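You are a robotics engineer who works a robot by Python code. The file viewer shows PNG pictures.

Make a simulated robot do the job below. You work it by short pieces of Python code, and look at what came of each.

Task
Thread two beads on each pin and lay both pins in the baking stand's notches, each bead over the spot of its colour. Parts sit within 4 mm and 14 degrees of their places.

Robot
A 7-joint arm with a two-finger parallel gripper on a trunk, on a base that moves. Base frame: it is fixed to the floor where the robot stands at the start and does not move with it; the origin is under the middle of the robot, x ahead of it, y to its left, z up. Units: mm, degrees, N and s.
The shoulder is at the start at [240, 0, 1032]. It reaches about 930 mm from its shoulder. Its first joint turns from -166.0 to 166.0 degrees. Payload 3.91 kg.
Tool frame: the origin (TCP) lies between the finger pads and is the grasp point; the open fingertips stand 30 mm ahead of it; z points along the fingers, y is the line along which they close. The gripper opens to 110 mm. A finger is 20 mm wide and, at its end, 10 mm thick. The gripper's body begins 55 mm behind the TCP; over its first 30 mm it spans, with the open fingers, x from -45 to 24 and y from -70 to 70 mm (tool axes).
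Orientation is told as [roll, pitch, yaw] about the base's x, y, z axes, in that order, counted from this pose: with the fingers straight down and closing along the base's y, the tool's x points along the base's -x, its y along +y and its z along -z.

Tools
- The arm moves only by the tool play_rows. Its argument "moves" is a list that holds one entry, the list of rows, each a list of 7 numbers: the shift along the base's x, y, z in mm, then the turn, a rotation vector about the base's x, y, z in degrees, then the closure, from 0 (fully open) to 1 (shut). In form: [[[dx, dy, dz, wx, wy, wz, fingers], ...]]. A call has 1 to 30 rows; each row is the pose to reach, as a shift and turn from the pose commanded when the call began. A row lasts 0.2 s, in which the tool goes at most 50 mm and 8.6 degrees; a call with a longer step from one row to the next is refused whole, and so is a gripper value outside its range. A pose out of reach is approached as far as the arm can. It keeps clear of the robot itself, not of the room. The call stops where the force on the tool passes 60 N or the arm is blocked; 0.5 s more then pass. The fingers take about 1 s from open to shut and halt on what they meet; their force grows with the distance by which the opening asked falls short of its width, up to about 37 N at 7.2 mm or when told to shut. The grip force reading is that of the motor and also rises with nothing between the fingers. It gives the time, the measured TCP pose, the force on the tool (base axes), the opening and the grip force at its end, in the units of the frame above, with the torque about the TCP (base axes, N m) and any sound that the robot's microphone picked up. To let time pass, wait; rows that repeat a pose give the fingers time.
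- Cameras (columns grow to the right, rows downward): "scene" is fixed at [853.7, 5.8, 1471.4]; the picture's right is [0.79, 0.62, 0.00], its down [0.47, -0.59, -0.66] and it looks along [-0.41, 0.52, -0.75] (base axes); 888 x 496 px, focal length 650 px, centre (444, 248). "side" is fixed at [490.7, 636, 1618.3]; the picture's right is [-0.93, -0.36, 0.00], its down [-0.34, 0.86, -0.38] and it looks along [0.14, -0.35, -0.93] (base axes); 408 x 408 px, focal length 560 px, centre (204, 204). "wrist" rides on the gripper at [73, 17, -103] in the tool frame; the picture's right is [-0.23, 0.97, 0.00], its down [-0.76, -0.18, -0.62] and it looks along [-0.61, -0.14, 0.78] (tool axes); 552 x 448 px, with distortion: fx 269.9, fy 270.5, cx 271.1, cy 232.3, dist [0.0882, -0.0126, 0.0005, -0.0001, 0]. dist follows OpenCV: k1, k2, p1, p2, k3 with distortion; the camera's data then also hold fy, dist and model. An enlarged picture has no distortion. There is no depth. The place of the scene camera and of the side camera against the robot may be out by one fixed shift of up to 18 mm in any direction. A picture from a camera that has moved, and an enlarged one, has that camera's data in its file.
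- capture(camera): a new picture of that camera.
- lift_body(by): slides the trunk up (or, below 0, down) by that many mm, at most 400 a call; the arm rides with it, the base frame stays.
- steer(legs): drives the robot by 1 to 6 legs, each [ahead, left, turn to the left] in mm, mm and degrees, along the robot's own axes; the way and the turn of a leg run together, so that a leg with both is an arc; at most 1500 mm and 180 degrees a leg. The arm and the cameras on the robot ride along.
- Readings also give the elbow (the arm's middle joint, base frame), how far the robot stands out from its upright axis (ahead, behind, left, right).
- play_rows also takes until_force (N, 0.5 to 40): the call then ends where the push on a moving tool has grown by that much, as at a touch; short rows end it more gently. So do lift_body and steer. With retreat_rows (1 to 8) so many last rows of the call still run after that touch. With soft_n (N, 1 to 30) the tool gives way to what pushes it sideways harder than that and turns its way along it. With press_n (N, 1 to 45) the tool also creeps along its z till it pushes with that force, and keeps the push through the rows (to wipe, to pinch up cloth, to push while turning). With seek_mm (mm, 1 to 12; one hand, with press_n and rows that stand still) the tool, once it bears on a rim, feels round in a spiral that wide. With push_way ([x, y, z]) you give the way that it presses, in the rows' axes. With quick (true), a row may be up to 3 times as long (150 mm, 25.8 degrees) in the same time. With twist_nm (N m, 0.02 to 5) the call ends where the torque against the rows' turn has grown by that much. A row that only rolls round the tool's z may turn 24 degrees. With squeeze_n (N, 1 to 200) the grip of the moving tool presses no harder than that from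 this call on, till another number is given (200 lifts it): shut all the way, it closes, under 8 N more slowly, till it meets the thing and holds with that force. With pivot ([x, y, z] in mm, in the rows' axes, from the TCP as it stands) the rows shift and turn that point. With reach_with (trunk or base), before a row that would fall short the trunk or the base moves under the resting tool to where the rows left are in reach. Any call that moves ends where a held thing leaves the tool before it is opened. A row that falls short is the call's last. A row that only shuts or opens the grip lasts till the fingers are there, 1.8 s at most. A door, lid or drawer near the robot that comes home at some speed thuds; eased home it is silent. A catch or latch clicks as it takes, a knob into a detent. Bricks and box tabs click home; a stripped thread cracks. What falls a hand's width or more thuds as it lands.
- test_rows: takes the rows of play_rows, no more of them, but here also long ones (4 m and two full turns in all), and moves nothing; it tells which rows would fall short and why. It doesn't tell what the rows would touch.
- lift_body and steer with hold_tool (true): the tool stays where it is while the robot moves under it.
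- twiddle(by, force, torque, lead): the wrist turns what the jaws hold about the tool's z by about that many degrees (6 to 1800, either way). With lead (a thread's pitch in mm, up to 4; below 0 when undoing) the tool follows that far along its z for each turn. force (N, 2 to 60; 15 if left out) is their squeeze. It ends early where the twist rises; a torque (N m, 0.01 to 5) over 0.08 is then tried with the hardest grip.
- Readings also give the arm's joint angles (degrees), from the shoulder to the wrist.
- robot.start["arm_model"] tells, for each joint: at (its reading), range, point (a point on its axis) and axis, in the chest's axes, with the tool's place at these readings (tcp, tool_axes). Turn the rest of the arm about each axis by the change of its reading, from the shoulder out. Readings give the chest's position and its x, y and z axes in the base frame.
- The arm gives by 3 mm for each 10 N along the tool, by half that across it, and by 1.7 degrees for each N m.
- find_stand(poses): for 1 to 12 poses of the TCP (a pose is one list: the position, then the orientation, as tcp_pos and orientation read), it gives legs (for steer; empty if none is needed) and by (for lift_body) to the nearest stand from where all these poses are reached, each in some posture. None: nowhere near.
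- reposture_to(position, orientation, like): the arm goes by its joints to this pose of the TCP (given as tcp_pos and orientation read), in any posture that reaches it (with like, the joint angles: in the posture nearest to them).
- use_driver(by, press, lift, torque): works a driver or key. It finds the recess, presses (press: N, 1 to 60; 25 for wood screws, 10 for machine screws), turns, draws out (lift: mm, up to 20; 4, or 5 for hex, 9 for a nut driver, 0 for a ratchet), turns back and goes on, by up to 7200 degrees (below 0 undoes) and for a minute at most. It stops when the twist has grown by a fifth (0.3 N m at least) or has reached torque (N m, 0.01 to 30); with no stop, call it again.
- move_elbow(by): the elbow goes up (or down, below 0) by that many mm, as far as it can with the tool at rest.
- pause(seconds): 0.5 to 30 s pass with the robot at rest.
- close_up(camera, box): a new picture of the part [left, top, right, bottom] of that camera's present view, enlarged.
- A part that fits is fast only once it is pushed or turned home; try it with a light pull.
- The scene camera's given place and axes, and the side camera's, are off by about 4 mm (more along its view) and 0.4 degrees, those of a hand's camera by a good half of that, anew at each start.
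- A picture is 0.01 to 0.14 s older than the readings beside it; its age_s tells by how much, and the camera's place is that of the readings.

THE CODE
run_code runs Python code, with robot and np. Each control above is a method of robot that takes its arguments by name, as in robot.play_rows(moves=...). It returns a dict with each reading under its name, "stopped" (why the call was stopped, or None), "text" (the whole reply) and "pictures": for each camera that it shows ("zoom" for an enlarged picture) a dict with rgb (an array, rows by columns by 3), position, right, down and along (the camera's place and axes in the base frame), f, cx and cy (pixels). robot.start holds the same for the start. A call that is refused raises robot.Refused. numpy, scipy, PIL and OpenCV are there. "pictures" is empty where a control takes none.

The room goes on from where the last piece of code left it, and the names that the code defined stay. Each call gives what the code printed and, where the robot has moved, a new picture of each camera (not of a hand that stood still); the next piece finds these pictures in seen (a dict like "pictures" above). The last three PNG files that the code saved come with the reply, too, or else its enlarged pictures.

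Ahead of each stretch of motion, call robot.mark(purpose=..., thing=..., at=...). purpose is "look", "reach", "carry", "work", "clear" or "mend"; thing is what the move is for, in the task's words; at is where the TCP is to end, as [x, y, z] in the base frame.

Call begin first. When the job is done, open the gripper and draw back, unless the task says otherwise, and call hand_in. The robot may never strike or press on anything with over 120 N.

Request:
begin()

```text
The code runs in /workdir/runs/start0.
clock: 0.0
tcp_pos: [359.3, 319.3, 1051.9]
orientation: [-0.1, 0.0, 0.0]
contact_force: [0.5, 0.3, 0.2]
wrist_torque: [0.0, -0.03, -0.01]
gripper_width: 109.9
grip_force: 0.0
joint angles: [-1.8, 109.6, -61.8, 122.3, -57.9, 101.4, -47.7]
elbow: [572.5, 39.7, 1168.0]
trunk travel left (down, up): [-547.0, 136.0]
robot x, y, heading: [-1.0, -4.0, 0.1]
stands out: [649.0, 340.0, 390.0, 340.0]
chest position: [140.8, 0.0, 1031.4]
chest axes: [[1.0, 0.0, 0.0], [0.0, 1.0, 0.0], [0.0, 0.0, 1.0]]
at 0 s; pictures: scene, wrist, side
```

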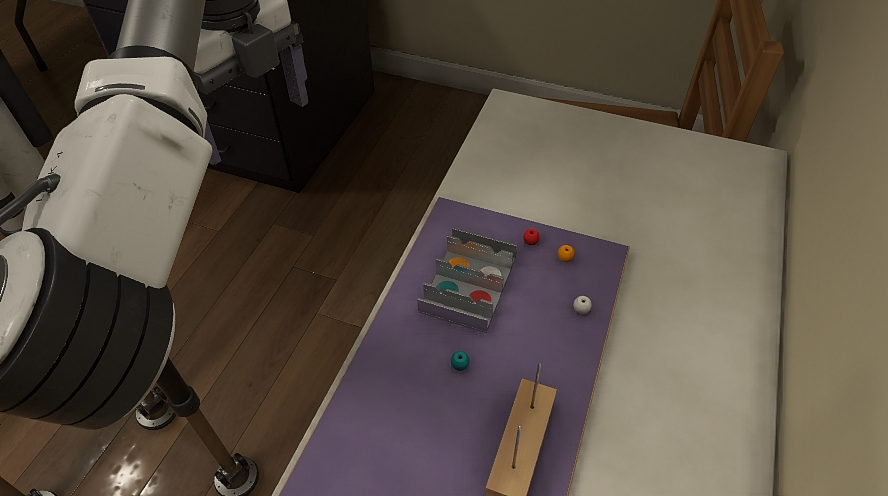

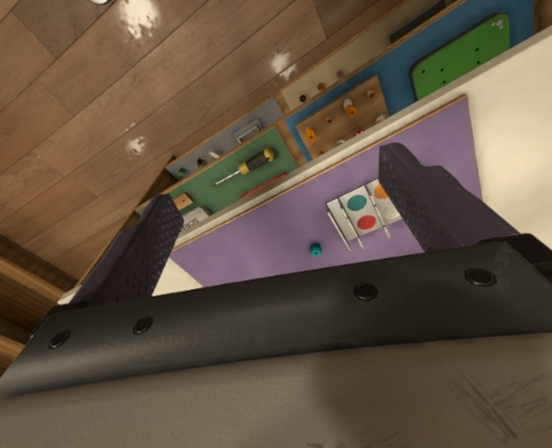

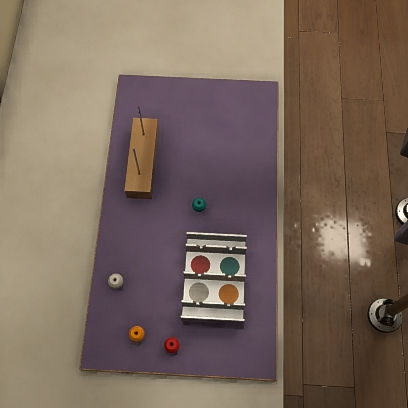

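```python
import cv2, json
from PIL import Image
S=robot.start
print(S.keys())
print(S['arm_model'])
for k,p in S['pictures'].items():
    print(k,{a:b for a,b in p.items() if a!='rgb'})
z1=robot.close_up(camera='scene',box=[400,210,540,340])
z2=robot.close_up(camera='scene',box=[460,350,600,496])
z3=robot.close_up(camera='side',box=[160,220,270,330])
for z in (z1,z2,z3):
    print(z['text']); print({a:(b if a!='rgb' else b.shape) for a,b in z['pictures']['zoom'].items()})
```

```text
dict_keys(['stopped', 'text', 'clock', 'tcp_pos', 'orientation', 'contact_force', 'wrist_torque', 'gripper_width', 'grip_force', 'joint angles', 'elbow', 'trunk travel left (down, up)', 'robot x, y, heading', 'stands out', 'chest position', 'chest axes', 'pictures', 'arm_model'])
{'at': [-1.81, 109.56, -61.81, 122.27, -57.91, 101.38, -47.71], 'range': [[-164.0, 164.0], [-66.0, 124.0], [-147.0, 147.0], [2.0, 147.0], [-164.0, 164.0], [-115.0, 115.0], [-172.0, 172.0]], 'point': [[100.0, 0.0, 100.0], [100.0, 0.0, 0.0], [201.7, 3.2, 36.2], [432.5, 41.6, 136.3], [381.1, 142.5, 177.4], [219.5, 319.9, 225.8], [219.5, 319.9, 155.8]], 'axis': [[0.0, 0.0, -1.0], [0.0315, -0.9995, 0.0], [0.9418, 0.0297, 0.3349], [-0.2801, -0.4815, 0.8305], [-0.66, 0.7248, 0.1976], [-0.7394, -0.6733, -0.0001], [-0.0002, 0.0004, -1.0]], 'slides': [False, False, False, False, False, False, False], 'tcp': [219.4, 320.0, 20.8], 'tool_axes': [[-1.0, -0.0005, 0.0002], [-0.0005, 1.0, 0.0004], [-0.0002, 0.0004, -1.0]]}
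scene {'position': array([ 853.7,    5.8, 1471.4]), 'right': array([0.7854, 0.619 , 0.    ]), 'down': array([ 0.467 , -0.5926, -0.6563]), 'along': array([-0.4063,  0.5155, -0.7545]), 'f': 649.8, 'cx': 444.0, 'cy': 248.0, 'age_s': 0.076}
wrist {'position': array([ 287.1,  335.4, 1155.2]), 'right': array([0.2256, 0.9743, 0.001 ]), 'down': array([ 0.7616, -0.177 ,  0.6234]), 'along': array([ 0.6074, -0.1399, -0.7819]), 'f': 269.9, 'cx': 271.1, 'cy': 232.3, 'fy': 270.5, 'dist': array([ 0.0882, -0.0126,  0.0005, -0.0001,  0.    ]), 'model': 'radial', 'age_s': 0.03}
side {'position': array([ 490.7,  636. , 1618.3]), 'right': array([-0.9319, -0.3626,  0.    ]), 'down': array([-0.3354,  0.8622, -0.3797]), 'along': array([ 0.1377, -0.3538, -0.9251]), 'f': 560.5, 'cx': 204.0, 'cy': 204.0, 'age_s': 0.082}
3.82 times; it has an f, cx and cy of its own
{'position': array([ 853.7,    5.8, 1471.4]), 'right': array([0.7854, 0.619 , 0.    ]), 'down': array([ 0.467 , -0.5926, -0.6563]), 'along': array([-0.4063,  0.5155, -0.7545]), 'f': 2479.2, 'cx': 344.8, 'cy': 145.0, 'age_s': 0.076, 'rgb': (496, 888, 3)}
3.40 times; it has an f, cx and cy of its own
{'position': array([ 853.7,    5.8, 1471.4]), 'right': array([0.7854, 0.619 , 0.    ]), 'down': array([ 0.467 , -0.5926, -0.6563]), 'along': array([-0.4063,  0.5155, -0.7545]), 'f': 2207.5, 'cx': 151.8, 'cy': -346.5, 'age_s': 0.076, 'rgb': (496, 888, 3)}
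3.71 times; it has an f, cx and cy of its own
{'position': array([ 490.7,  636. , 1618.3]), 'right': array([-0.9319, -0.3626,  0.    ]), 'down': array([-0.3354,  0.8622, -0.3797]), 'along': array([ 0.1377, -0.3538, -0.9251]), 'f': 2078.9, 'cx': 163.2, 'cy': -59.3, 'age_s': 0.082, 'rgb': (408, 408, 3)}
at 0 s; pictures: 002_zoom.png, 003_zoom.png, 004_zoom.png
```

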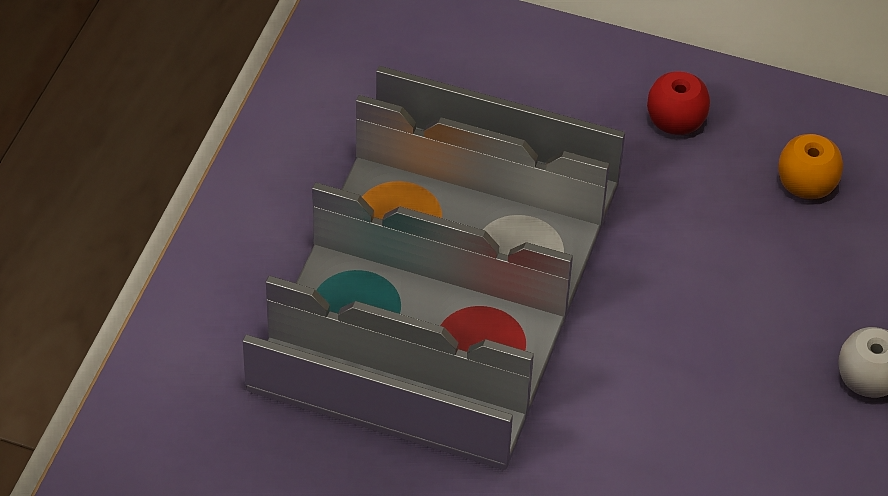

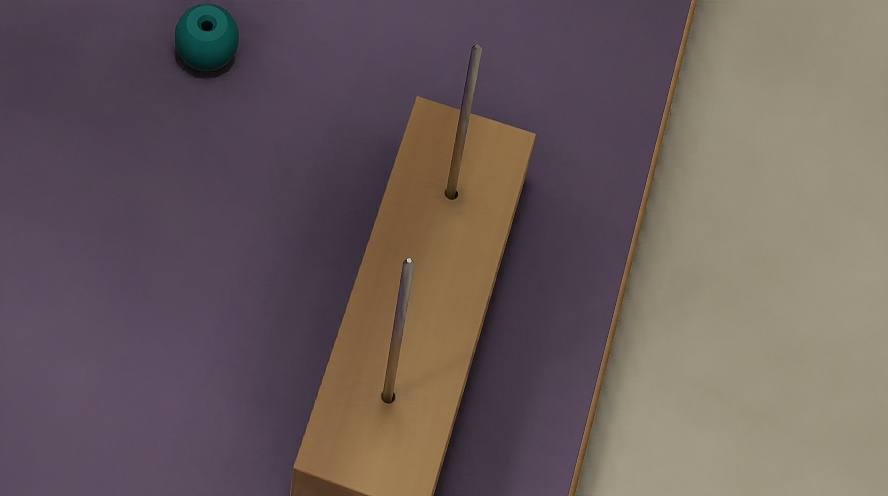

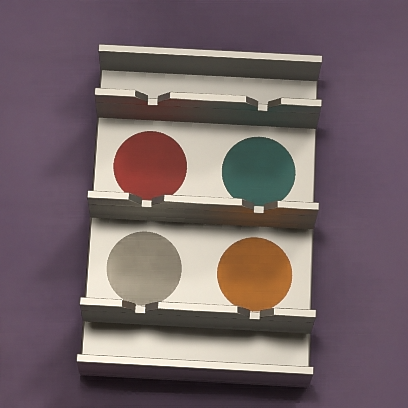

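```python
Z={}
def zoom(name,cam,box,save=True):
    r=robot.close_up(camera=cam,box=box)
    p=r['pictures']['zoom']; Z[name]=p
    return p
zoom('pins_side','side',[105,98,185,178])
zoom('pins_scene','scene',[490,355,580,420])
zoom('pins_scene2','scene',[470,415,560,480])
Z['stand_scene']=z1['pictures']['zoom'];Z['block_scene']=z2['pictures']['zoom'];Z['stand_side']=z3['pictures']['zoom']
```

```text
at 0 s; pictures: 005_zoom.png, 006_zoom.png, 007_zoom.png
```

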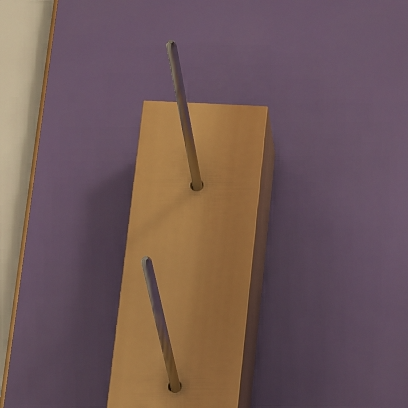

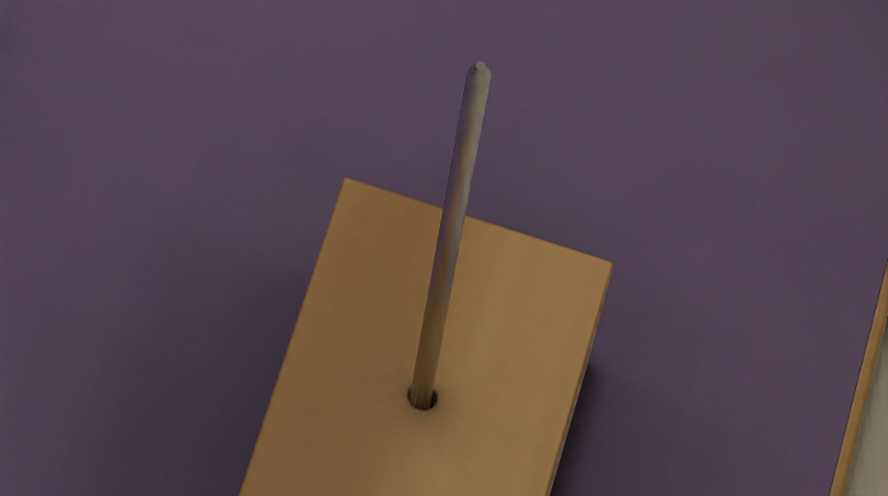

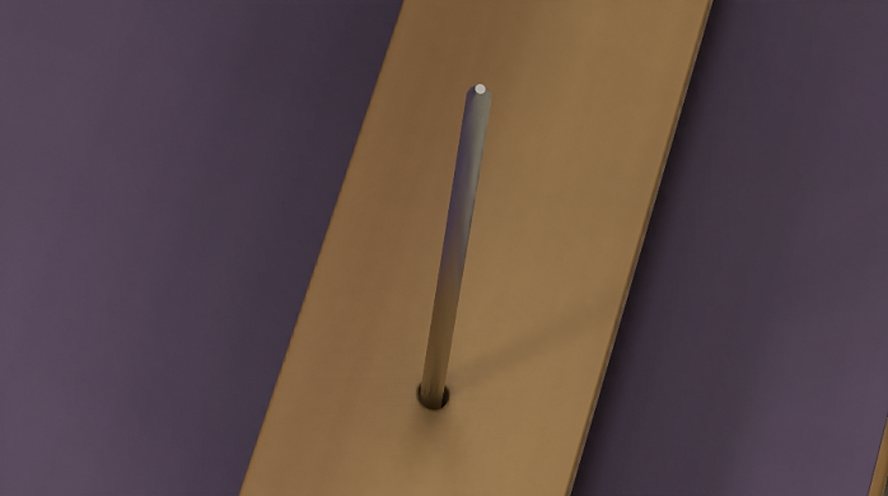

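```python
zoom('beads_side','side',[98,265,188,355])
zoom('beads_scene','scene',[500,220,620,320])
zoom('teal_side','side',[118,140,218,240])
```

```text
at 0 s; pictures: 008_zoom.png, 009_zoom.png, 010_zoom.png
```

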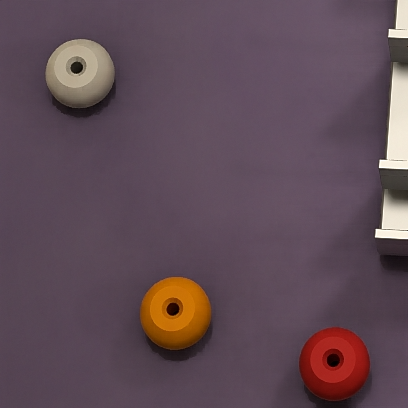

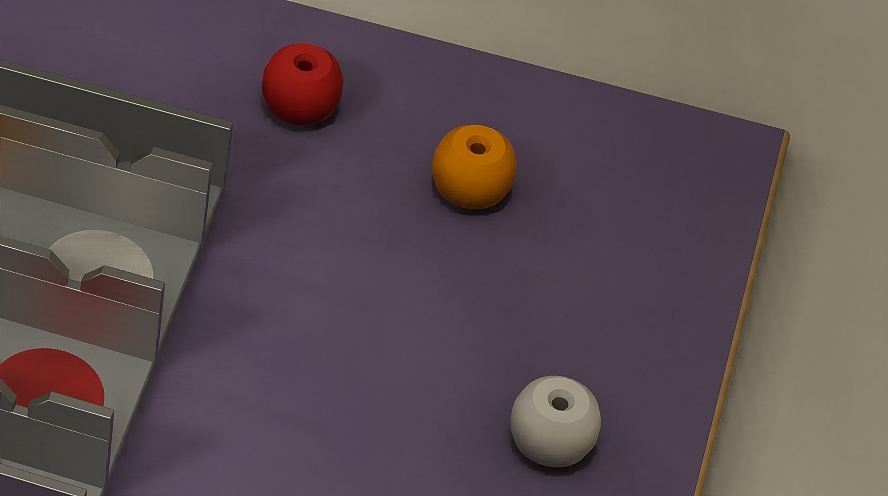

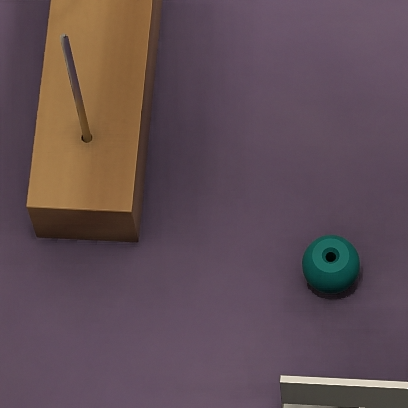

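```python
def ray(p,u,v):
    if 'dist' in p and p.get('dist') is not None:
        K=np.array([[p['f'],0,p['cx']],[0,p['fy'],p['cy']],[0,0,1]])
        x,y=cv2.undistortPoints(np.array([[[u,v]]],float),K,np.array(p['dist']))[0,0]
    else:
        x=(u-p['cx'])/p['f']; y=(v-p['cy'])/p.get('fy',p['f'])
    d=p['along']+x*p['right']+y*p['down']
    return np.array(p['position'],float),d/np.linalg.norm(d)
def tri(*rs):
    A=np.zeros((3,3));b=np.zeros(3)
    for o,d in rs:
        M=np.eye(3)-np.outer(d,d);A+=M;b+=M@o
    X=np.linalg.solve(A,b)
    return X,[round(float(np.linalg.norm(np.cross(X-o,d))),1) for o,d in rs]
def proj(p,X):
    d=np.array(X,float)-p['position']
    z=d@p['along'];x=d@p['right']/z;y=d@p['down']/z
    if 'dist' in p and p.get('dist') is not None:
        k1,k2,p1,p2,k3=p['dist'];r2=x*x+y*y;c=1+k1*r2+k2*r2**2+k3*r2**3
        x,y=x*c+2*p1*x*y+p2*(r2+2*x*x),y*c+p1*(r2+2*y*y)+2*p2*x*y
    return np.array([p['cx']+p['f']*x,p['cy']+p.get('fy',p['f'])*y])
def onz(r,z):
    o,d=r;return o+d*(z-o[2])/d[2]
np.set_printoptions(precision=1,suppress=True)
obs={
'red':[('beads_side',333,359),('beads_scene',305,63.5)],
'orange':[('beads_side',173,308),('beads_scene',478,146)],
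'white':[('beads_side',76.5,66.5),('beads_scene',560.5,400.5)],
'teal':[('teal_side',330.5,255.5),('block_scene',206.5,23)],
'pinA_top':[('pins_side',146.5,258.5),('pins_scene',480,66)],
'pinA_hole':[('pins_side',175,387),('pins_scene',422,398)],
'pinB_top':[('pins_side',170.5,42.5),('pins_scene2',480,89)],
'pinB_hole':[('pins_side',196.5,186),('pins_scene2',433,395)],
'blk1':[('teal_side',27,207),('block_scene',535,133.5)],
'blk2':[('teal_side',132,212),('block_scene',417,96.5)],
's_a':[('stand_side',99,45),('stand_scene',511,421)],
's_b':[('stand_side',322,56),('stand_scene',243,342)],
's_c':[('stand_side',77,361),('stand_scene',625,132)],
's_d':[('stand_side',313,373),('stand_scene',378,66)],
}
for k,v in obs.items():
    print(k,*tri(*[ray(Z[n],a,b) for n,a,b in v]))
zoom('w0','wrist',[300,170,410,270])
print({a:b for a,b in Z['w0'].items() if a!='rgb'})
```

```text
red [577.4 545.5 819.4] [2.4, 2.4]
orange [629.9 549.1 819. ] [2.6, 2.6]
white [690.1 489.8 818.3] [2.5, 2.5]
teal [619.1 331.4 818. ] [1.5, 1.5]
pinA_top [719.9 325.  915.1] [1.5, 1.5]
pinA_hole [722.  324.  828.6] [1.7, 1.7]
pinB_top [741.7 258.2 914.5] [1.1, 1.1]
pinB_hole [743.7 257.2 828.2] [1.3, 1.3]
blk1 [731.6 358.6 829. ] [1.8, 1.8]
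blk2 [693.9 346.3 828.9] [1.9, 1.9]
s_a [617.6 386.5 828.2] [1.9, 1.9]
s_b [532.1 358.3 828.2] [1.7, 1.7]
s_c [578.2 507.7 829.5] [2.3, 2.3]
s_d [492.9 479.5 830. ] [1.9, 1.9]
{'position': array([ 287.1,  335.4, 1155.2]), 'right': array([0.2, 1. , 0. ]), 'down': array([ 0.8, -0.2,  0.6]), 'along': array([ 0.6, -0.1, -0.8]), 'f': 1220.8, 'cx': -96.6, 'cy': 279.6, 'age_s': 0.03}
at 0 s; pictures: 011_zoom.png
```

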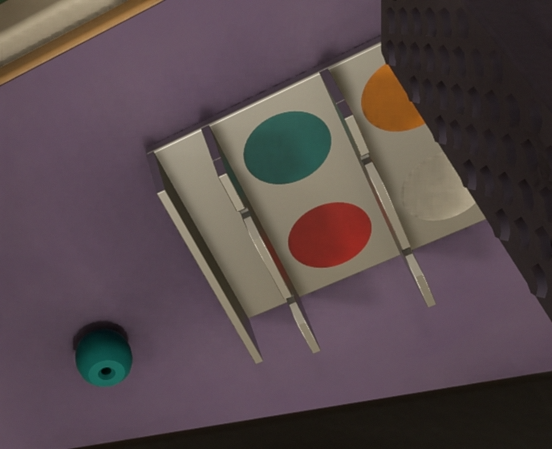

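```python
zoom('f1','scene',[190,10,330,175])
zoom('f2','wrist',[340,120,520,270])
zoom('f3','wrist',[50,170,230,320])
for k,v in {'teal':[('teal_side',330.5,255.5),('block_scene',206.5,23),('w0',106.5,372.5)],
 's_a':[('stand_side',99,45),('stand_scene',511,421),('w0',257,363)],
's_b':[('stand_side',322,56),('stand_scene',243,342),('w0',158,193.5)]}.items():
    X,_=tri(*[ray(Z[n],a,b) for n,a,b in v[:2]])
    print(k,X,onz(ray(Z['w0'],*v[2][1:]),X[2]))
```

```text
teal [619.1 331.4 818. ] [609.8 339.4 818. ]
s_a [617.6 386.5 828.2] [607.8 393.  828.2]
s_b [532.1 358.3 828.2] [525.  365.4 828.2]
at 0 s; pictures: 012_zoom.png, 013_zoom.png, 014_zoom.png
```

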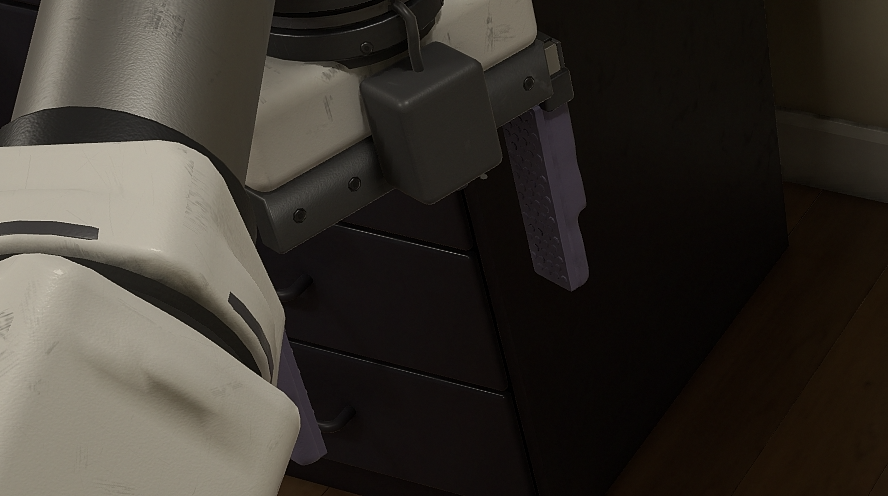

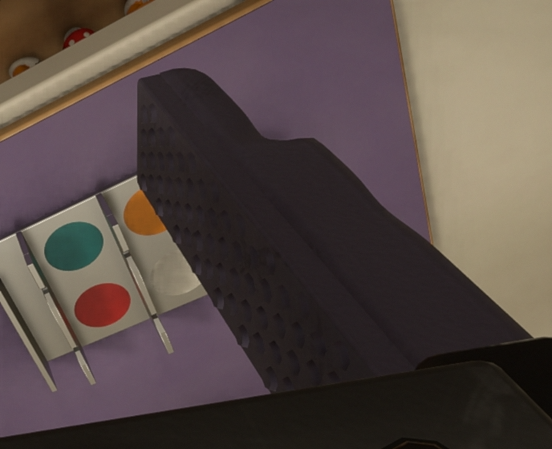

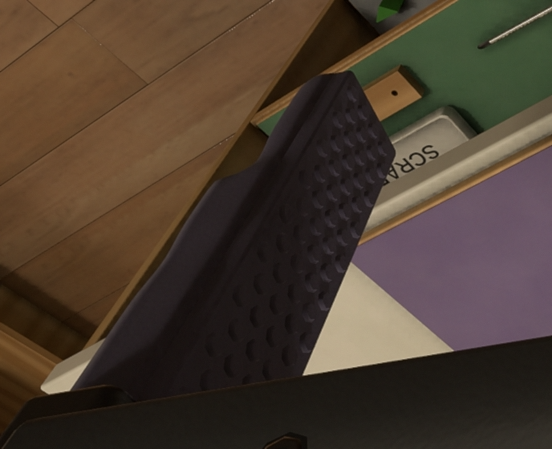

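```python
from scipy.spatial.transform import Rotation as Rot, Slerp
from scipy.optimize import least_squares
R0=np.diag([-1.,1,-1])
def RM(o): return Rot.from_euler('xyz',o,degrees=True).as_matrix()@R0
def EU(R): return Rot.from_matrix(R@R0).as_euler('xyz',degrees=True)
last=S
Rt=RM(S['orientation']);Pt=np.array(S['tcp_pos'])
def tool_on_y(n,u,v,y):
    o,d=ray(Z[n],u,v);o=Rt.T@(o-Pt);d=Rt.T@d
    return o+d*(y-o[1])/d[1]
for uv in [(139,79),(138,180),(272,393),(390,372),(200,165),(180,240)]: print('f2',tool_on_y('f2',*uv,55))
for uv in [(352,71),(395,155),(303,376),(140,398),(350,262)]: print('f3',tool_on_y('f3',*uv,-55))
obs.update({
'sp_teal':[('stand_side',258.5,172.5),('stand_scene',358,302)],
'sp_red':[('stand_side',150,166.5),('stand_scene',483,339.5)],
'sp_white':[('stand_side',144,268.5),('stand_scene',523,246)],
'sp_orange':[('stand_side',254.5,274.5),('stand_scene',401,211)],
'n_r1':[('stand_side',152.5,101),('stand_scene',463,354)],
'n_t1':[('stand_side',263,106.5),('stand_scene',333,315)],
'n_r2':[('stand_side',146.5,203.5),('stand_scene',503,257)],
'n_t2':[('stand_side',259,209.5),('stand_scene',378,221)],
'n_r3':[('stand_side',140,309),('stand_scene',541,166)],
'n_t3':[('stand_side',254.5,315),('stand_scene',419,131)],
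})
P={}
for k,v in obs.items():
    P[k],e=tri(*[ray(Z[n],a,b) for n,a,b in v])
c=(P['s_a']+P['s_b']+P['s_c']+P['s_d'])/4
ax=(P['s_c']+P['s_d']-P['s_a']-P['s_b']);ax[2]=0;ax/=np.linalg.norm(ax);lat=np.array([ax[1],-ax[0],0])
print(np.degrees(np.arctan2(ax[1],ax[0])))
for k in P:
    if k[0] in 'sn': print(k,np.array([(P[k]-c)@ax,(P[k]-c)@lat,P[k][2]]))
sc=S['pictures']['scene'];sd=S['pictures']['side']
print('board corner',tri(ray(Z['beads_scene'],786,130),ray(sd,80,369)),tri(ray(sc,439,197),ray(sd,276,379)))
def rowto(p,o,g,p0,Rc):
    return [*(np.array(p)-p0),*Rot.from_matrix(RM(o)@Rc.T).as_rotvec(degrees=True),g]
for p,o in [([580,330,900],[0,-20,12]),([603,337,830],[0,-20,12]),([703,330,960],[0,-20,12]),([615,552,830],[0,-20,40]),([690,322,905],[0,-90,25]),([525,470,860],[0,0,-72]),([535,380,860],[0,0,108])]:
    print(p,o,robot.test_rows(moves=[[[float(x) for x in rowto(p,o,0.5,Pt,Rt)]]])['text'])
```

```text
f2 [12.5 55.  23.5]
f2 [-5.6 55.  23.2]
f2 [ -6.5  55.  -29.5]
f2 [ 13.8  55.  -48.3]
f2 [10.9 55.  -2.9]
f2 [-4.8 55.   2.8]
f3 [ 10.4 -55.   26.5]
f3 [ -8.7 -55.   25.9]
f3 [ -8.7 -55.  -27.9]
f3 [ 13.6 -55.  -48.1]
f3 [ -8.6 -55.   -4.3]
107.95912024494591
s_a [-63.5  45.  828.2]
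s_b [-63.9 -45.  828.2]
s_c [ 64.   44.9 829.5]
s_d [ 63.4 -44.9 830. ]
sp_teal [-20.3 -21.8 806.5]
sp_red [-20.4  22.3 806. ]
sp_white [ 21.7  22.5 806.6]
sp_orange [ 21.7 -21.6 807. ]
n_r1 [-42.   22.1 825.4]
n_t1 [-42.1 -22.3 825.9]
n_r2 [  0.2  22.  825.6]
n_t2 [  0.2 -22.1 825.9]
n_r3 [ 42.   22.  826.2]
n_t3 [ 42.  -22.1 827.1]
board corner (array([687. , 621.8, 800.4]), [3.2, 3.2]) (array([424.8, 534.7, 803.1]), [2.2, 2.2])
[580, 330, 900] [0, -20, 12] every row is in reach
[603, 337, 830] [0, -20, 12] every row is in reach
[703, 330, 960] [0, -20, 12] every row is in reach
[615, 552, 830] [0, -20, 40] every row is in reach
[690, 322, 905] [0, -90, 25] would fall short: row 1 (row 1: joint 2, 5 at its end (1 is at the shoulder); short by 41.0 mm and 10.0 degrees; another posture of the arm reaches the last pose; with reach_with the robot looks for a place from which the rows are in reach)
[525, 470, 860] [0, 0, -72] every row is in reach
[535, 380, 860] [0, 0, 108] would fall short: row 1 (row 1: joint 7 at its end (1 is at the shoulder); short by 17.0 mm and 8.0 degrees; another posture of the arm reaches the last pose; with reach_with the robot looks for a place from which the rows are in reach)
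at 0 s; pictures: scene, wrist, side
```

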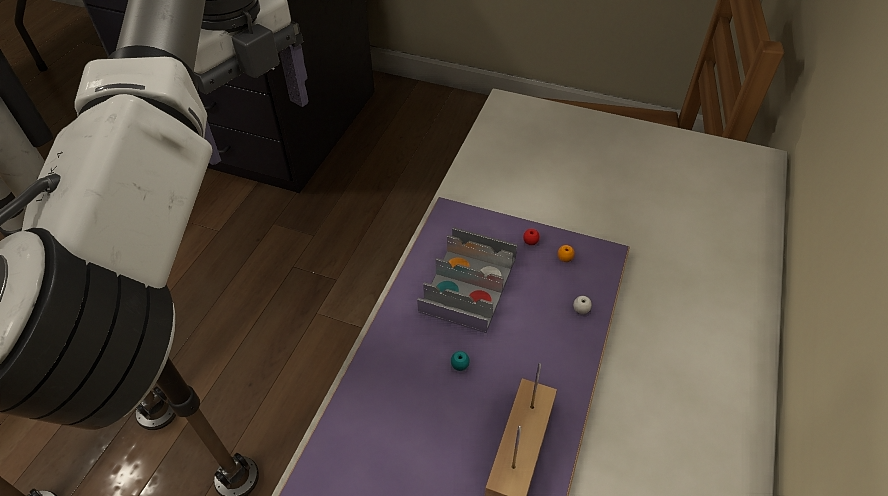

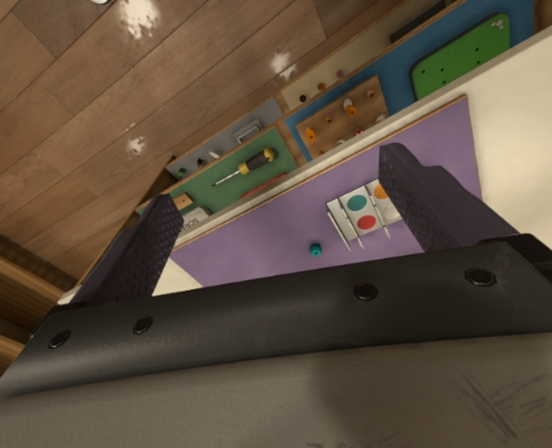

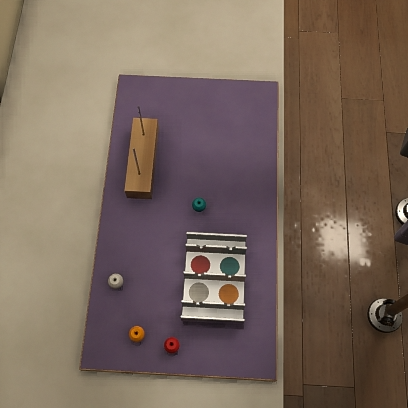

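```python
from scipy.ndimage import map_coordinates, gaussian_filter
def edges(p,c,r,dr,n=120,a0=0,a1=360):
    im=gaussian_filter(p['rgb'].astype(float),(0.8,0.8,0));pts=[]
    for a in np.radians(np.linspace(a0,a1,n,endpoint=False)):
        rr=np.arange(r-dr,r+dr,0.2);u=c[0]+rr*np.cos(a);v=c[1]+rr*np.sin(a)
        pr=np.stack([map_coordinates(im[...,i],[v,u],order=1,mode='nearest') for i in range(3)],1)
        g=np.linalg.norm(gaussian_filter(np.gradient(pr,axis=0),(2,0)),axis=1);i=g.argmax()
        pts.append((u[i],v[i]))
    return np.array(pts)
def cone(p,pts):
    D=np.array([ray(p,*q)[1] for q in pts]);c=pts.mean(0)
    def f(x): return (np.arccos(D@ray(p,x[0],x[1])[1])*p['f']-x[2])
    s=least_squares(f,[*c,np.linalg.norm(pts-c,axis=1).mean()],loss='cauchy',f_scale=0.4)
    return s.x[:2],s.x[2]/p['f'],np.median(abs(s.fun))
for k,v in {'white':[('beads_side',(80.5,74),35),('beads_scene',(556,422),45)],'orange':[('beads_side',(176,313),36),('beads_scene',(474.5,167),42)],'red':[('beads_side',(334.5,364),36),('beads_scene',(303,84),41)],'teal':[('teal_side',(331,264),29),('block_scene',(207,38),32)]}.items():
    cs=[cone(Z[n],edges(Z[n],c,r,4)) for n,c,r in v]
    X,e=tri(*[ray(Z[n[0]],*c[0]) for n,c in zip(v,cs)])
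    print(k,X,P[k],e,[round(np.sin(c[1])*np.linalg.norm(X-Z[n[0]]['position']),2) for n,c in zip(v,cs)],[c[0] for c in cs],[round(c[2],2) for c in cs])
def vert(n,u,v,xy):
    o,d=ray(Z[n],u,v);t=((np.array(xy[:2])-o[:2])@d[:2])/(d[:2]@d[:2]);return o+t*d
print('blk',vert('teal_side',27,207,P['blk1']),vert('teal_side',37,237,P['blk1']),vert('teal_side',132,212,P['blk2']),vert('teal_side',138,242,P['blk2']))
print('stand',vert('stand_scene',511,421,P['s_a']),vert('stand_scene',507,470,P['s_a']))
zoom('white_scene','scene',[562,290,602,320]);zoom('white_side','side',[100,266,130,296])
zoom('stand_scene2','scene',[420,265,510,335])
```

```text
white [690.2 489.8 809.7] [690.1 489.8 818.3] [2.3, 2.3] [np.float64(11.12), np.float64(11.45)] [array([79.7, 73.1]), array([554.9, 421. ])] [np.float64(0.12), np.float64(0.46)]
orange [630.  549.2 810.5] [629.9 549.1 819. ] [2.5, 2.5] [np.float64(11.07), np.float64(11.37)] [array([175.2, 312.8]), array([473.5, 166.5])] [np.float64(0.2), np.float64(0.41)]
red [577.4 545.6 810.9] [577.4 545.5 819.4] [2.4, 2.4] [np.float64(11.04), np.float64(11.33)] [array([334. , 363.5]), array([302.2,  83.9])] [np.float64(0.14), np.float64(0.39)]
teal [619.2 331.2 809.3] [619.1 331.4 818. ] [1.4, 1.4] [np.float64(11.04), np.float64(11.42)] [array([330.5, 263.7]), array([205.8,  36.9])] [np.float64(0.25), np.float64(0.43)]
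blk [730.2 357.5 828. ] [730.2 357.4 798.8] [692.4 345.2 828.5] [692.6 345.3 799.4]
stand [619.2 387.5 828.1] [619.3 387.5 800.6]
at 0 s; pictures: 023_zoom.png, 024_zoom.png, 025_zoom.png
```

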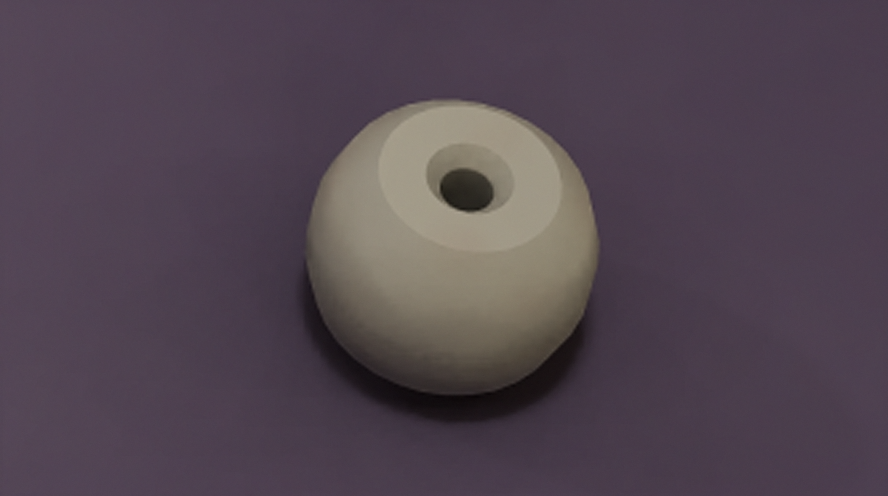

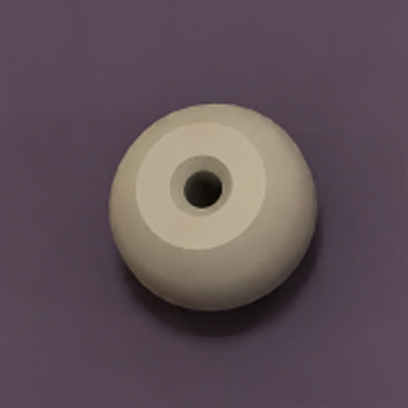

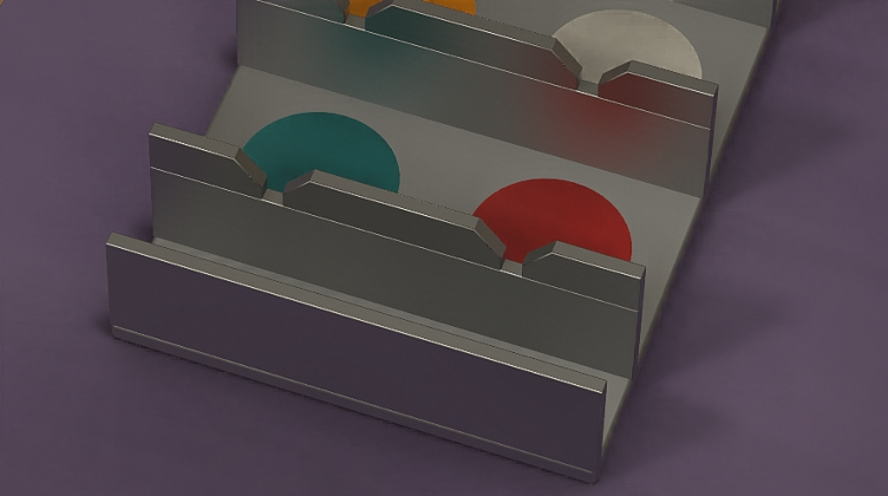

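```python
from scipy.interpolate import PchipInterpolator
cmd={'p':np.array(S['tcp_pos'],float),'R':RM(S['orientation']),'g':0.0}
POSE={n:(Pt.copy(),Rt.copy()) for n in ('w0','f2','f3')}
def G(w): return float(1-w/110)
def show(r):
    print('t',r['clock'],'stop',r['stopped'],'tcp',r['tcp_pos'],r['orientation'],'F',r['contact_force'],'T',r['wrist_torque'],'w',r['gripper_width'],r['grip_force'],'\n  q',r['joint angles'],'elbow',r['elbow'])
def mkrows(poses):
    return [[float(x) for x in (*(p-cmd['p']),*Rot.from_matrix(R@cmd['R'].T).as_rotvec(degrees=True),g)] for p,R,g in poses]
def play(poses,**kw):
    global last
    r=robot.play_rows(moves=[mkrows(poses)],**kw);last=r
    if r['stopped']: cmd.update(p=np.array(r['tcp_pos'],float),R=RM(r['orientation']),g=poses[-1][2])
    else: cmd.update(p=poses[-1][0].copy(),R=poses[-1][1].copy(),g=poses[-1][2])
    show(r);return r
def path(wps,v=35,w=6.5,nmin=2,start=None):
    st=start or (cmd['p'],cmd['R'],cmd['g'])
    W=[st]+[(np.array(p,float),(RM(o) if np.ndim(o)==1 else o),g) for p,o,g in wps]
    s=[0]
    for a,b in zip(W,W[1:]):
        s.append(s[-1]+max(np.linalg.norm(b[0]-a[0])/v,np.degrees(Rot.from_matrix(b[1]@a[1].T).magnitude())/w,1e-3))
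    fp=PchipInterpolator(s,[x[0] for x in W]);fr=Slerp(s,Rot.from_matrix([x[1] for x in W]))
    n=max(nmin,int(np.ceil(s[-1]+1.2)))
    wt=np.minimum(1,np.minimum(np.arange(1,n+1),np.arange(n,0,-1))/2.4);ss=np.cumsum(wt)/wt.sum()*s[-1];ss[-1]=s[-1]
    return [(fp(t),fr(min(t,s[-1])).as_matrix(),float(np.interp(t,s,[x[2] for x in W]))) for t in ss]
def zoom(name,cam,box):
    r=robot.close_up(camera=cam,box=[int(round(b)) for b in box])
    p=r['pictures']['zoom'];Z[name]=p;p['cam']=cam
    POSE[name]=(np.array(last['tcp_pos'],float),RM(last['orientation']));return p
for n in Z: Z[n]['cam']='scene' if 'scene' in n or n=='f1' else 'side' if 'side' in n else 'wrist'
SZ={'scene':(888,496),'side':(408,408),'wrist':(552,448)}
def zat(name,cam,X,h):
    p=last['pictures'].get(cam) or seen[cam]
    u,v=proj(p,X);W_,H_=SZ[cam];u=np.clip(u,h,W_-h);v=np.clip(v,h,H_-h)
    return zoom(name,cam,[u-h,v-h,u+h,v+h])
def mark(pu,th,at): robot.mark(purpose=pu,thing=th,at=[round(float(x),1) for x in at])
O1=[0,-15,14]
bt=np.array([-3,0,24.5])   # hmm: bead centre in the tool frame
bt=np.array([-3,0,24.5])
print(RM(O1))
g_t=np.array([610,339,809.5])-RM(O1)@bt
pre=g_t-RM(O1)[:,2]*85
print(g_t,pre)
mark('reach','teal bead',g_t)
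r=play(path([(pre+[-70,-8,85],[0,-10,10],G(65)),(pre,O1,G(48))]))
zat('w1_teal','wrist',[610,339,812],38)
zoom('w1_stand','wrist',[330,20,552,220])
```

```text
[[-0.9 -0.2  0.3]
 [-0.2  1.   0.1]
 [-0.3  0.  -1. ]]
[601.  336.8 832.4] [579.7 331.4 914.5]
t 2.5 stop None tcp [580.1, 329.8, 917.2] [0.1, -15.0, 14.1] F [-0.5, 0.4, 0.0] T [0.0, -0.01, 0.0] w 47.3 0.1 
  q [11.7, 99.1, -82.7, 116.9, -93.6, 92.6, -88.8] elbow [594.6, -37.5, 1094.0]
at 3 s; pictures: scene, wrist, side, 027_zoom.png, 028_zoom.png
```

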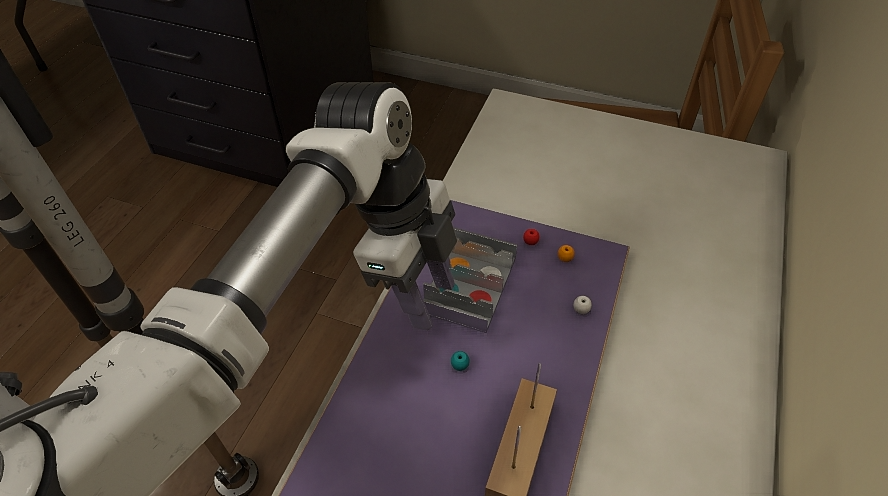

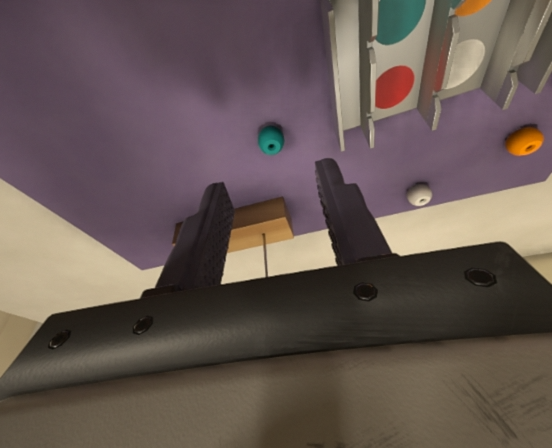

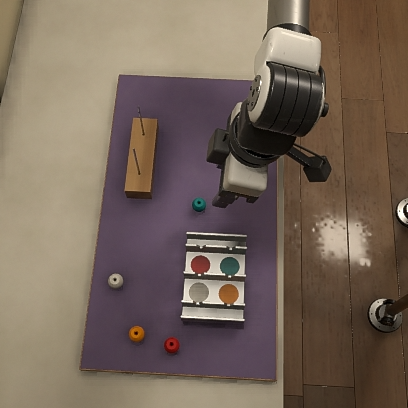

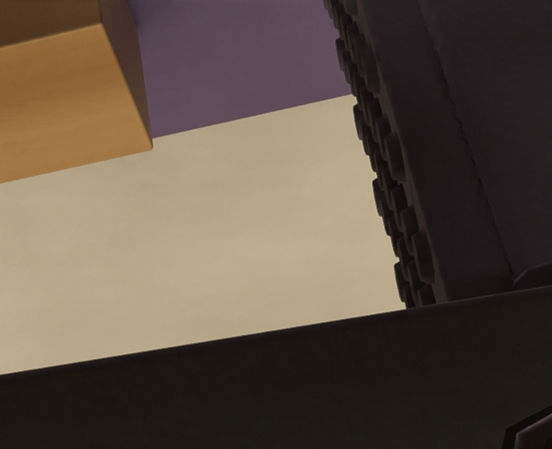

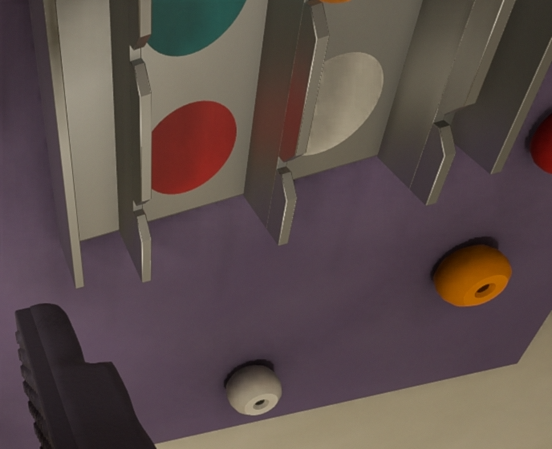

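```python
np.set_printoptions(precision=2,suppress=True)
c=robot.capture(camera='wrist');print(c['text'],c.keys());print(last['text'])
w0=S['pictures']['wrist']
def camR(p): 
    M=np.stack([p['right'],p['down'],p['along']],1);U,_,V=np.linalg.svd(M);return U@V
for p,l in ((w0,S),(c['pictures']['wrist'],last)):
    R=RM(l['orientation']);print(p['position'],R.T@(p['position']-l['tcp_pos']),Rot.from_matrix(R.T@camR(p)).as_rotvec(degrees=True))
def zat(name,cam,X,h):
    p=robot.capture(camera=cam)['pictures'][cam]
    u,v=proj(p,X);W_,H_=SZ[cam];u=np.clip(u,h,W_-h);v=np.clip(v,h,H_-h)
    return zoom(name,cam,[u-h,v-h,u+h,v+h])
zat('w1_teal','wrist',[610,339,812],38)
zoom('w1_blk','wrist',[220,190,310,280])
zoom('w1_st2','wrist',[325,35,455,160]);
```

```text
taken dict_keys(['stopped', 'text', 'taken', 'pictures'])
clock: 2.5
tcp_pos: [580.1, 329.8, 917.2]
orientation: [0.1, -15.0, 14.1]
contact_force: [-0.5, 0.4, 0.0]
wrist_torque: [0.0, -0.01, 0.0]
gripper_width: 47.3
grip_force: 0.1
joint angles: [11.7, 99.1, -82.7, 116.9, -93.6, 92.6, -88.8]
elbow: [594.6, -37.5, 1094.0]
joints allow a turn about the tool's z of: [260.0, -80.0]
trunk travel left (down, up): [-547.0, 136.0]
robot x, y, heading: [-1.0, -4.0, 0.1]
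stands out: [660.0, 340.0, 387.0, 340.0]
chest position: [140.8, 0.1, 1031.8]
chest axes: [[1.0, 0.0, 0.0], [0.0, 1.0, -0.0001], [0.0, 0.0001, 1.0]]
[ 287.1  335.4 1155.2] [  72.2    15.92 -103.33] [-27.55 -34.39  98.71]
[482.1 321.  998.4] [  72.86   15.52 -103.56] [-27.36 -34.58  98.67]
at 3 s; pictures: 032_zoom.png, 033_zoom.png, 034_zoom.png
```

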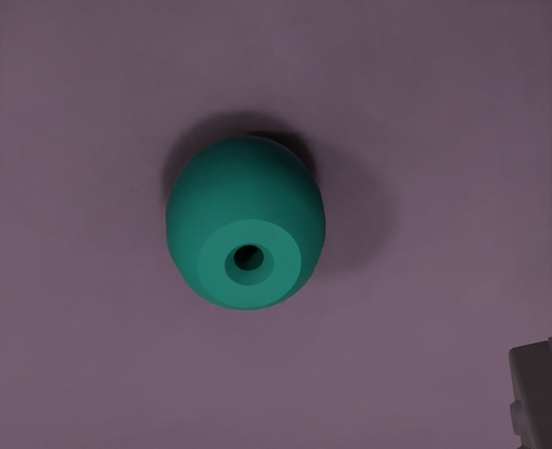

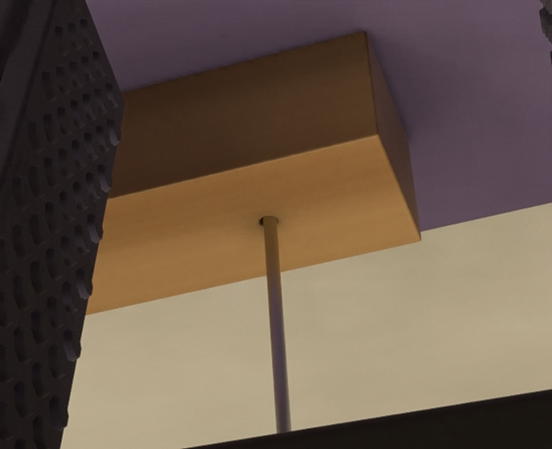

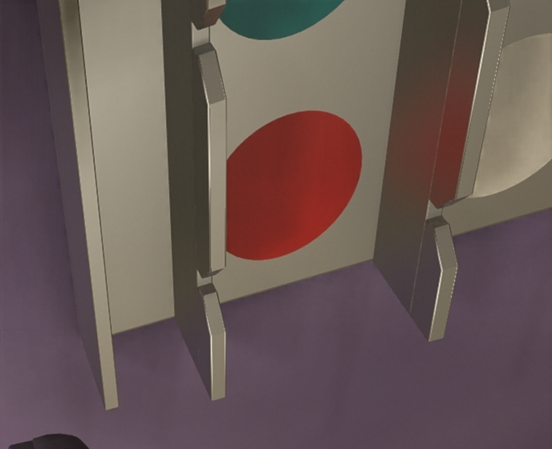

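```python
for k in [k for k in obs if k.startswith('sp_')]: obs.pop(k)
def add(n,d):
    for k,uv in d.items():
        obs[k]=[o for o in obs.get(k,[]) if o[0]!=n]+[(n,*uv)]
add('w0',{'teal':(106.5,372.5),'s_a':(257,363),'s_b':(158,193.5)})
add('w1_teal',{'teal':(249.3,264.3)})
add('w1_blk',{'blk2':(378,134),'blk1':(421,240.5),'pinA_hole':(269,221)})
add('w1_st2',{'s_a':(106,409.5),'n_r1':(204.5,279),'n_t1':(201,36),'n_r2':(435,211)})
add('w1_stand',{'white':(261.5,404),'orange':(485.5,290),'s_c':(500,172)})
Z['w1_stand']['cam']='wrist'
def corr(p,x):
    R=camR(p);q=dict(p)
    q['position']=p['position']+(R@x[:3] if p['cam']=='wrist' else x[:3])
    R=R@Rot.from_rotvec(x[3:],degrees=True).as_matrix()
    q['right'],q['down'],q['along']=R.T
    return q
CAL={'scene':np.zeros(6),'side':np.zeros(6),'wrist':np.zeros(6)}
def C(n): return corr(Z[n],CAL[Z[n]['cam']])
def BA(verbose=True):
    keys=[k for k in obs if len(obs[k])>=2]
    X0=np.array([tri(*[ray(C(n),a,b) for n,a,b in obs[k]])[0] for k in keys])
    names=sorted({o[0] for k in keys for o in obs[k]})
    def f(x,det=False):
        cal={'scene':x[:6],'side':x[6:12],'wrist':x[12:18]};X=x[21:].reshape(-1,3);sh=x[18:21]
        cs={n:corr(Z[n],cal[Z[n]['cam']]) for n in names};res=[];D={}
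        for k,Xk in zip(keys,X):
            for n,a,b in obs[k]:
                p=cs[n];e=(proj(p,Xk)-[a,b])/p['f']*((Xk-p['position'])@p['along'])
                res+=list(e/0.3);D.setdefault(k,[]).append(round(float(np.linalg.norm(e)),2))
        res+=list((x[:3]-sh)/3)+list((x[6:9]-sh)/3)+list(sh/10)+list(x[3:6]/.3)+list(x[9:12]/.3)+list(x[12:15]/1.3)+list(x[15:18]/.17)
        return D if det else np.array(res)
    s=least_squares(f,np.r_[CAL['scene'],CAL['side'],CAL['wrist'],np.zeros(3),X0.ravel()],loss='soft_l1',f_scale=2)
    x=s.x;CAL.update(scene=x[:6],side=x[6:12],wrist=x[12:18]);D=f(x,True)
    sd_=np.sqrt(np.diag(np.linalg.inv(s.jac.T@s.jac)))
    print(CAL,s.cost)
    for k,Xk,e in zip(keys,x[21:].reshape(-1,3),sd_[21:].reshape(-1,3)):
        P[k]=Xk
        if verbose: print(k,Xk,e,D[k])
BA()
```

```text
{'scene': array([ 1.22,  6.59, -7.52, -0.2 , -0.22,  0.16]), 'side': array([ 1.3 ,  7.15, -3.76,  0.1 , -0.03,  0.35]), 'wrist': array([ 0.05,  0.84,  0.91, -0.19, -0.51,  0.23])} 12.725059114740006
red [579.41 549.67 808.98] [1.26 1.8  2.09] [0.0, 0.0]
orange [632.12 553.17 808.99] [1.36 1.84 2.03] [0.12, 0.1, 0.13]
white [692.42 493.28 809.2 ] [1.62 1.66 1.97] [0.13, 0.04, 0.13]
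teal [620.76 334.56 809.42] [1.53 1.39 1.92] [0.24, 0.15, 0.17, 0.11]
pinA_top [721.94 327.96 908.05] [1.88 1.41 1.57] [0.07, 0.07]
pinA_hole [724.05 326.8  821.52] [1.88 1.41 1.88] [0.19, 0.06, 0.16]
pinB_top [743.54 261.11 908.14] [2.03 1.47 1.62] [0.08, 0.08]
pinB_hole [745.53 259.96 821.61] [2.03 1.49 2.03] [0.1, 0.1]
blk1 [733.68 361.41 821.6 ] [1.89 1.42 1.88] [0.18, 0.08, 0.18]
blk2 [695.9  349.24 821.26] [1.75 1.4  1.86] [0.13, 0.12, 0.02]
s_a [619.38 389.79 819.15] [1.47 1.39 1.88] [0.16, 0.31, 0.05, 0.23]
s_b [533.62 361.97 819.29] [1.38 1.39 1.83] [0.25, 0.2, 0.25]
s_c [580.18 511.64 819.26] [1.27 1.66 1.93] [0.08, 0.2, 0.14]
s_d [494.33 483.73 819.5 ] [1.27 1.55 1.99] [0.08, 0.08]
n_r1 [591.   403.35 816.37] [1.39 1.41 1.88] [0.1, 0.09, 0.08]
n_t1 [548.62 389.72 816.77] [1.34 1.39 1.88] [0.05, 0.13, 0.15]
n_r2 [578.01 443.55 816.3 ] [1.33 1.48 1.9 ] [0.16, 0.11, 0.16]
n_t2 [535.67 430.13 816.14] [1.31 1.45 1.94] [0.08, 0.08]
n_r3 [565.03 483.69 816.3 ] [1.29 1.57 1.96] [0.12, 0.12]
n_t3 [522.82 470.2  816.91] [1.27 1.53 1.97] [0.11, 0.11]
at 3 s; pictures: none, as the robot has not moved
```

```python
g_t=P['teal']-[0,0,8.7]-RM(O1)@bt
mark('reach','teal bead',g_t)
r=play(path([(g_t-RM(O1)[:,2]*22,O1,G(48))],v=25))
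zat('w2_teal','wrist',P['teal']-[0,0,6],38)
zat('w2_blk','wrist',P['pinA_hole']+[0,10,10],45)
zat('w2_st','wrist',P['s_a']+[-20,30,0],70);
```

```text
t 4.0 stop None tcp [607.4, 330.6, 846.4] [0.1, -14.9, 14.1] F [-0.4, -1.2, -0.1] T [0.04, 0.01, 0.0] w 47.3 0.1 
  q [12.1, 93.7, -90.5, 114.6, -101.8, 87.5, -91.0] elbow [599.3, -38.6, 1054.1]
at 4 s; pictures: scene, wrist, side, 037_zoom.png, 039_zoom.png, 041_zoom.png
```

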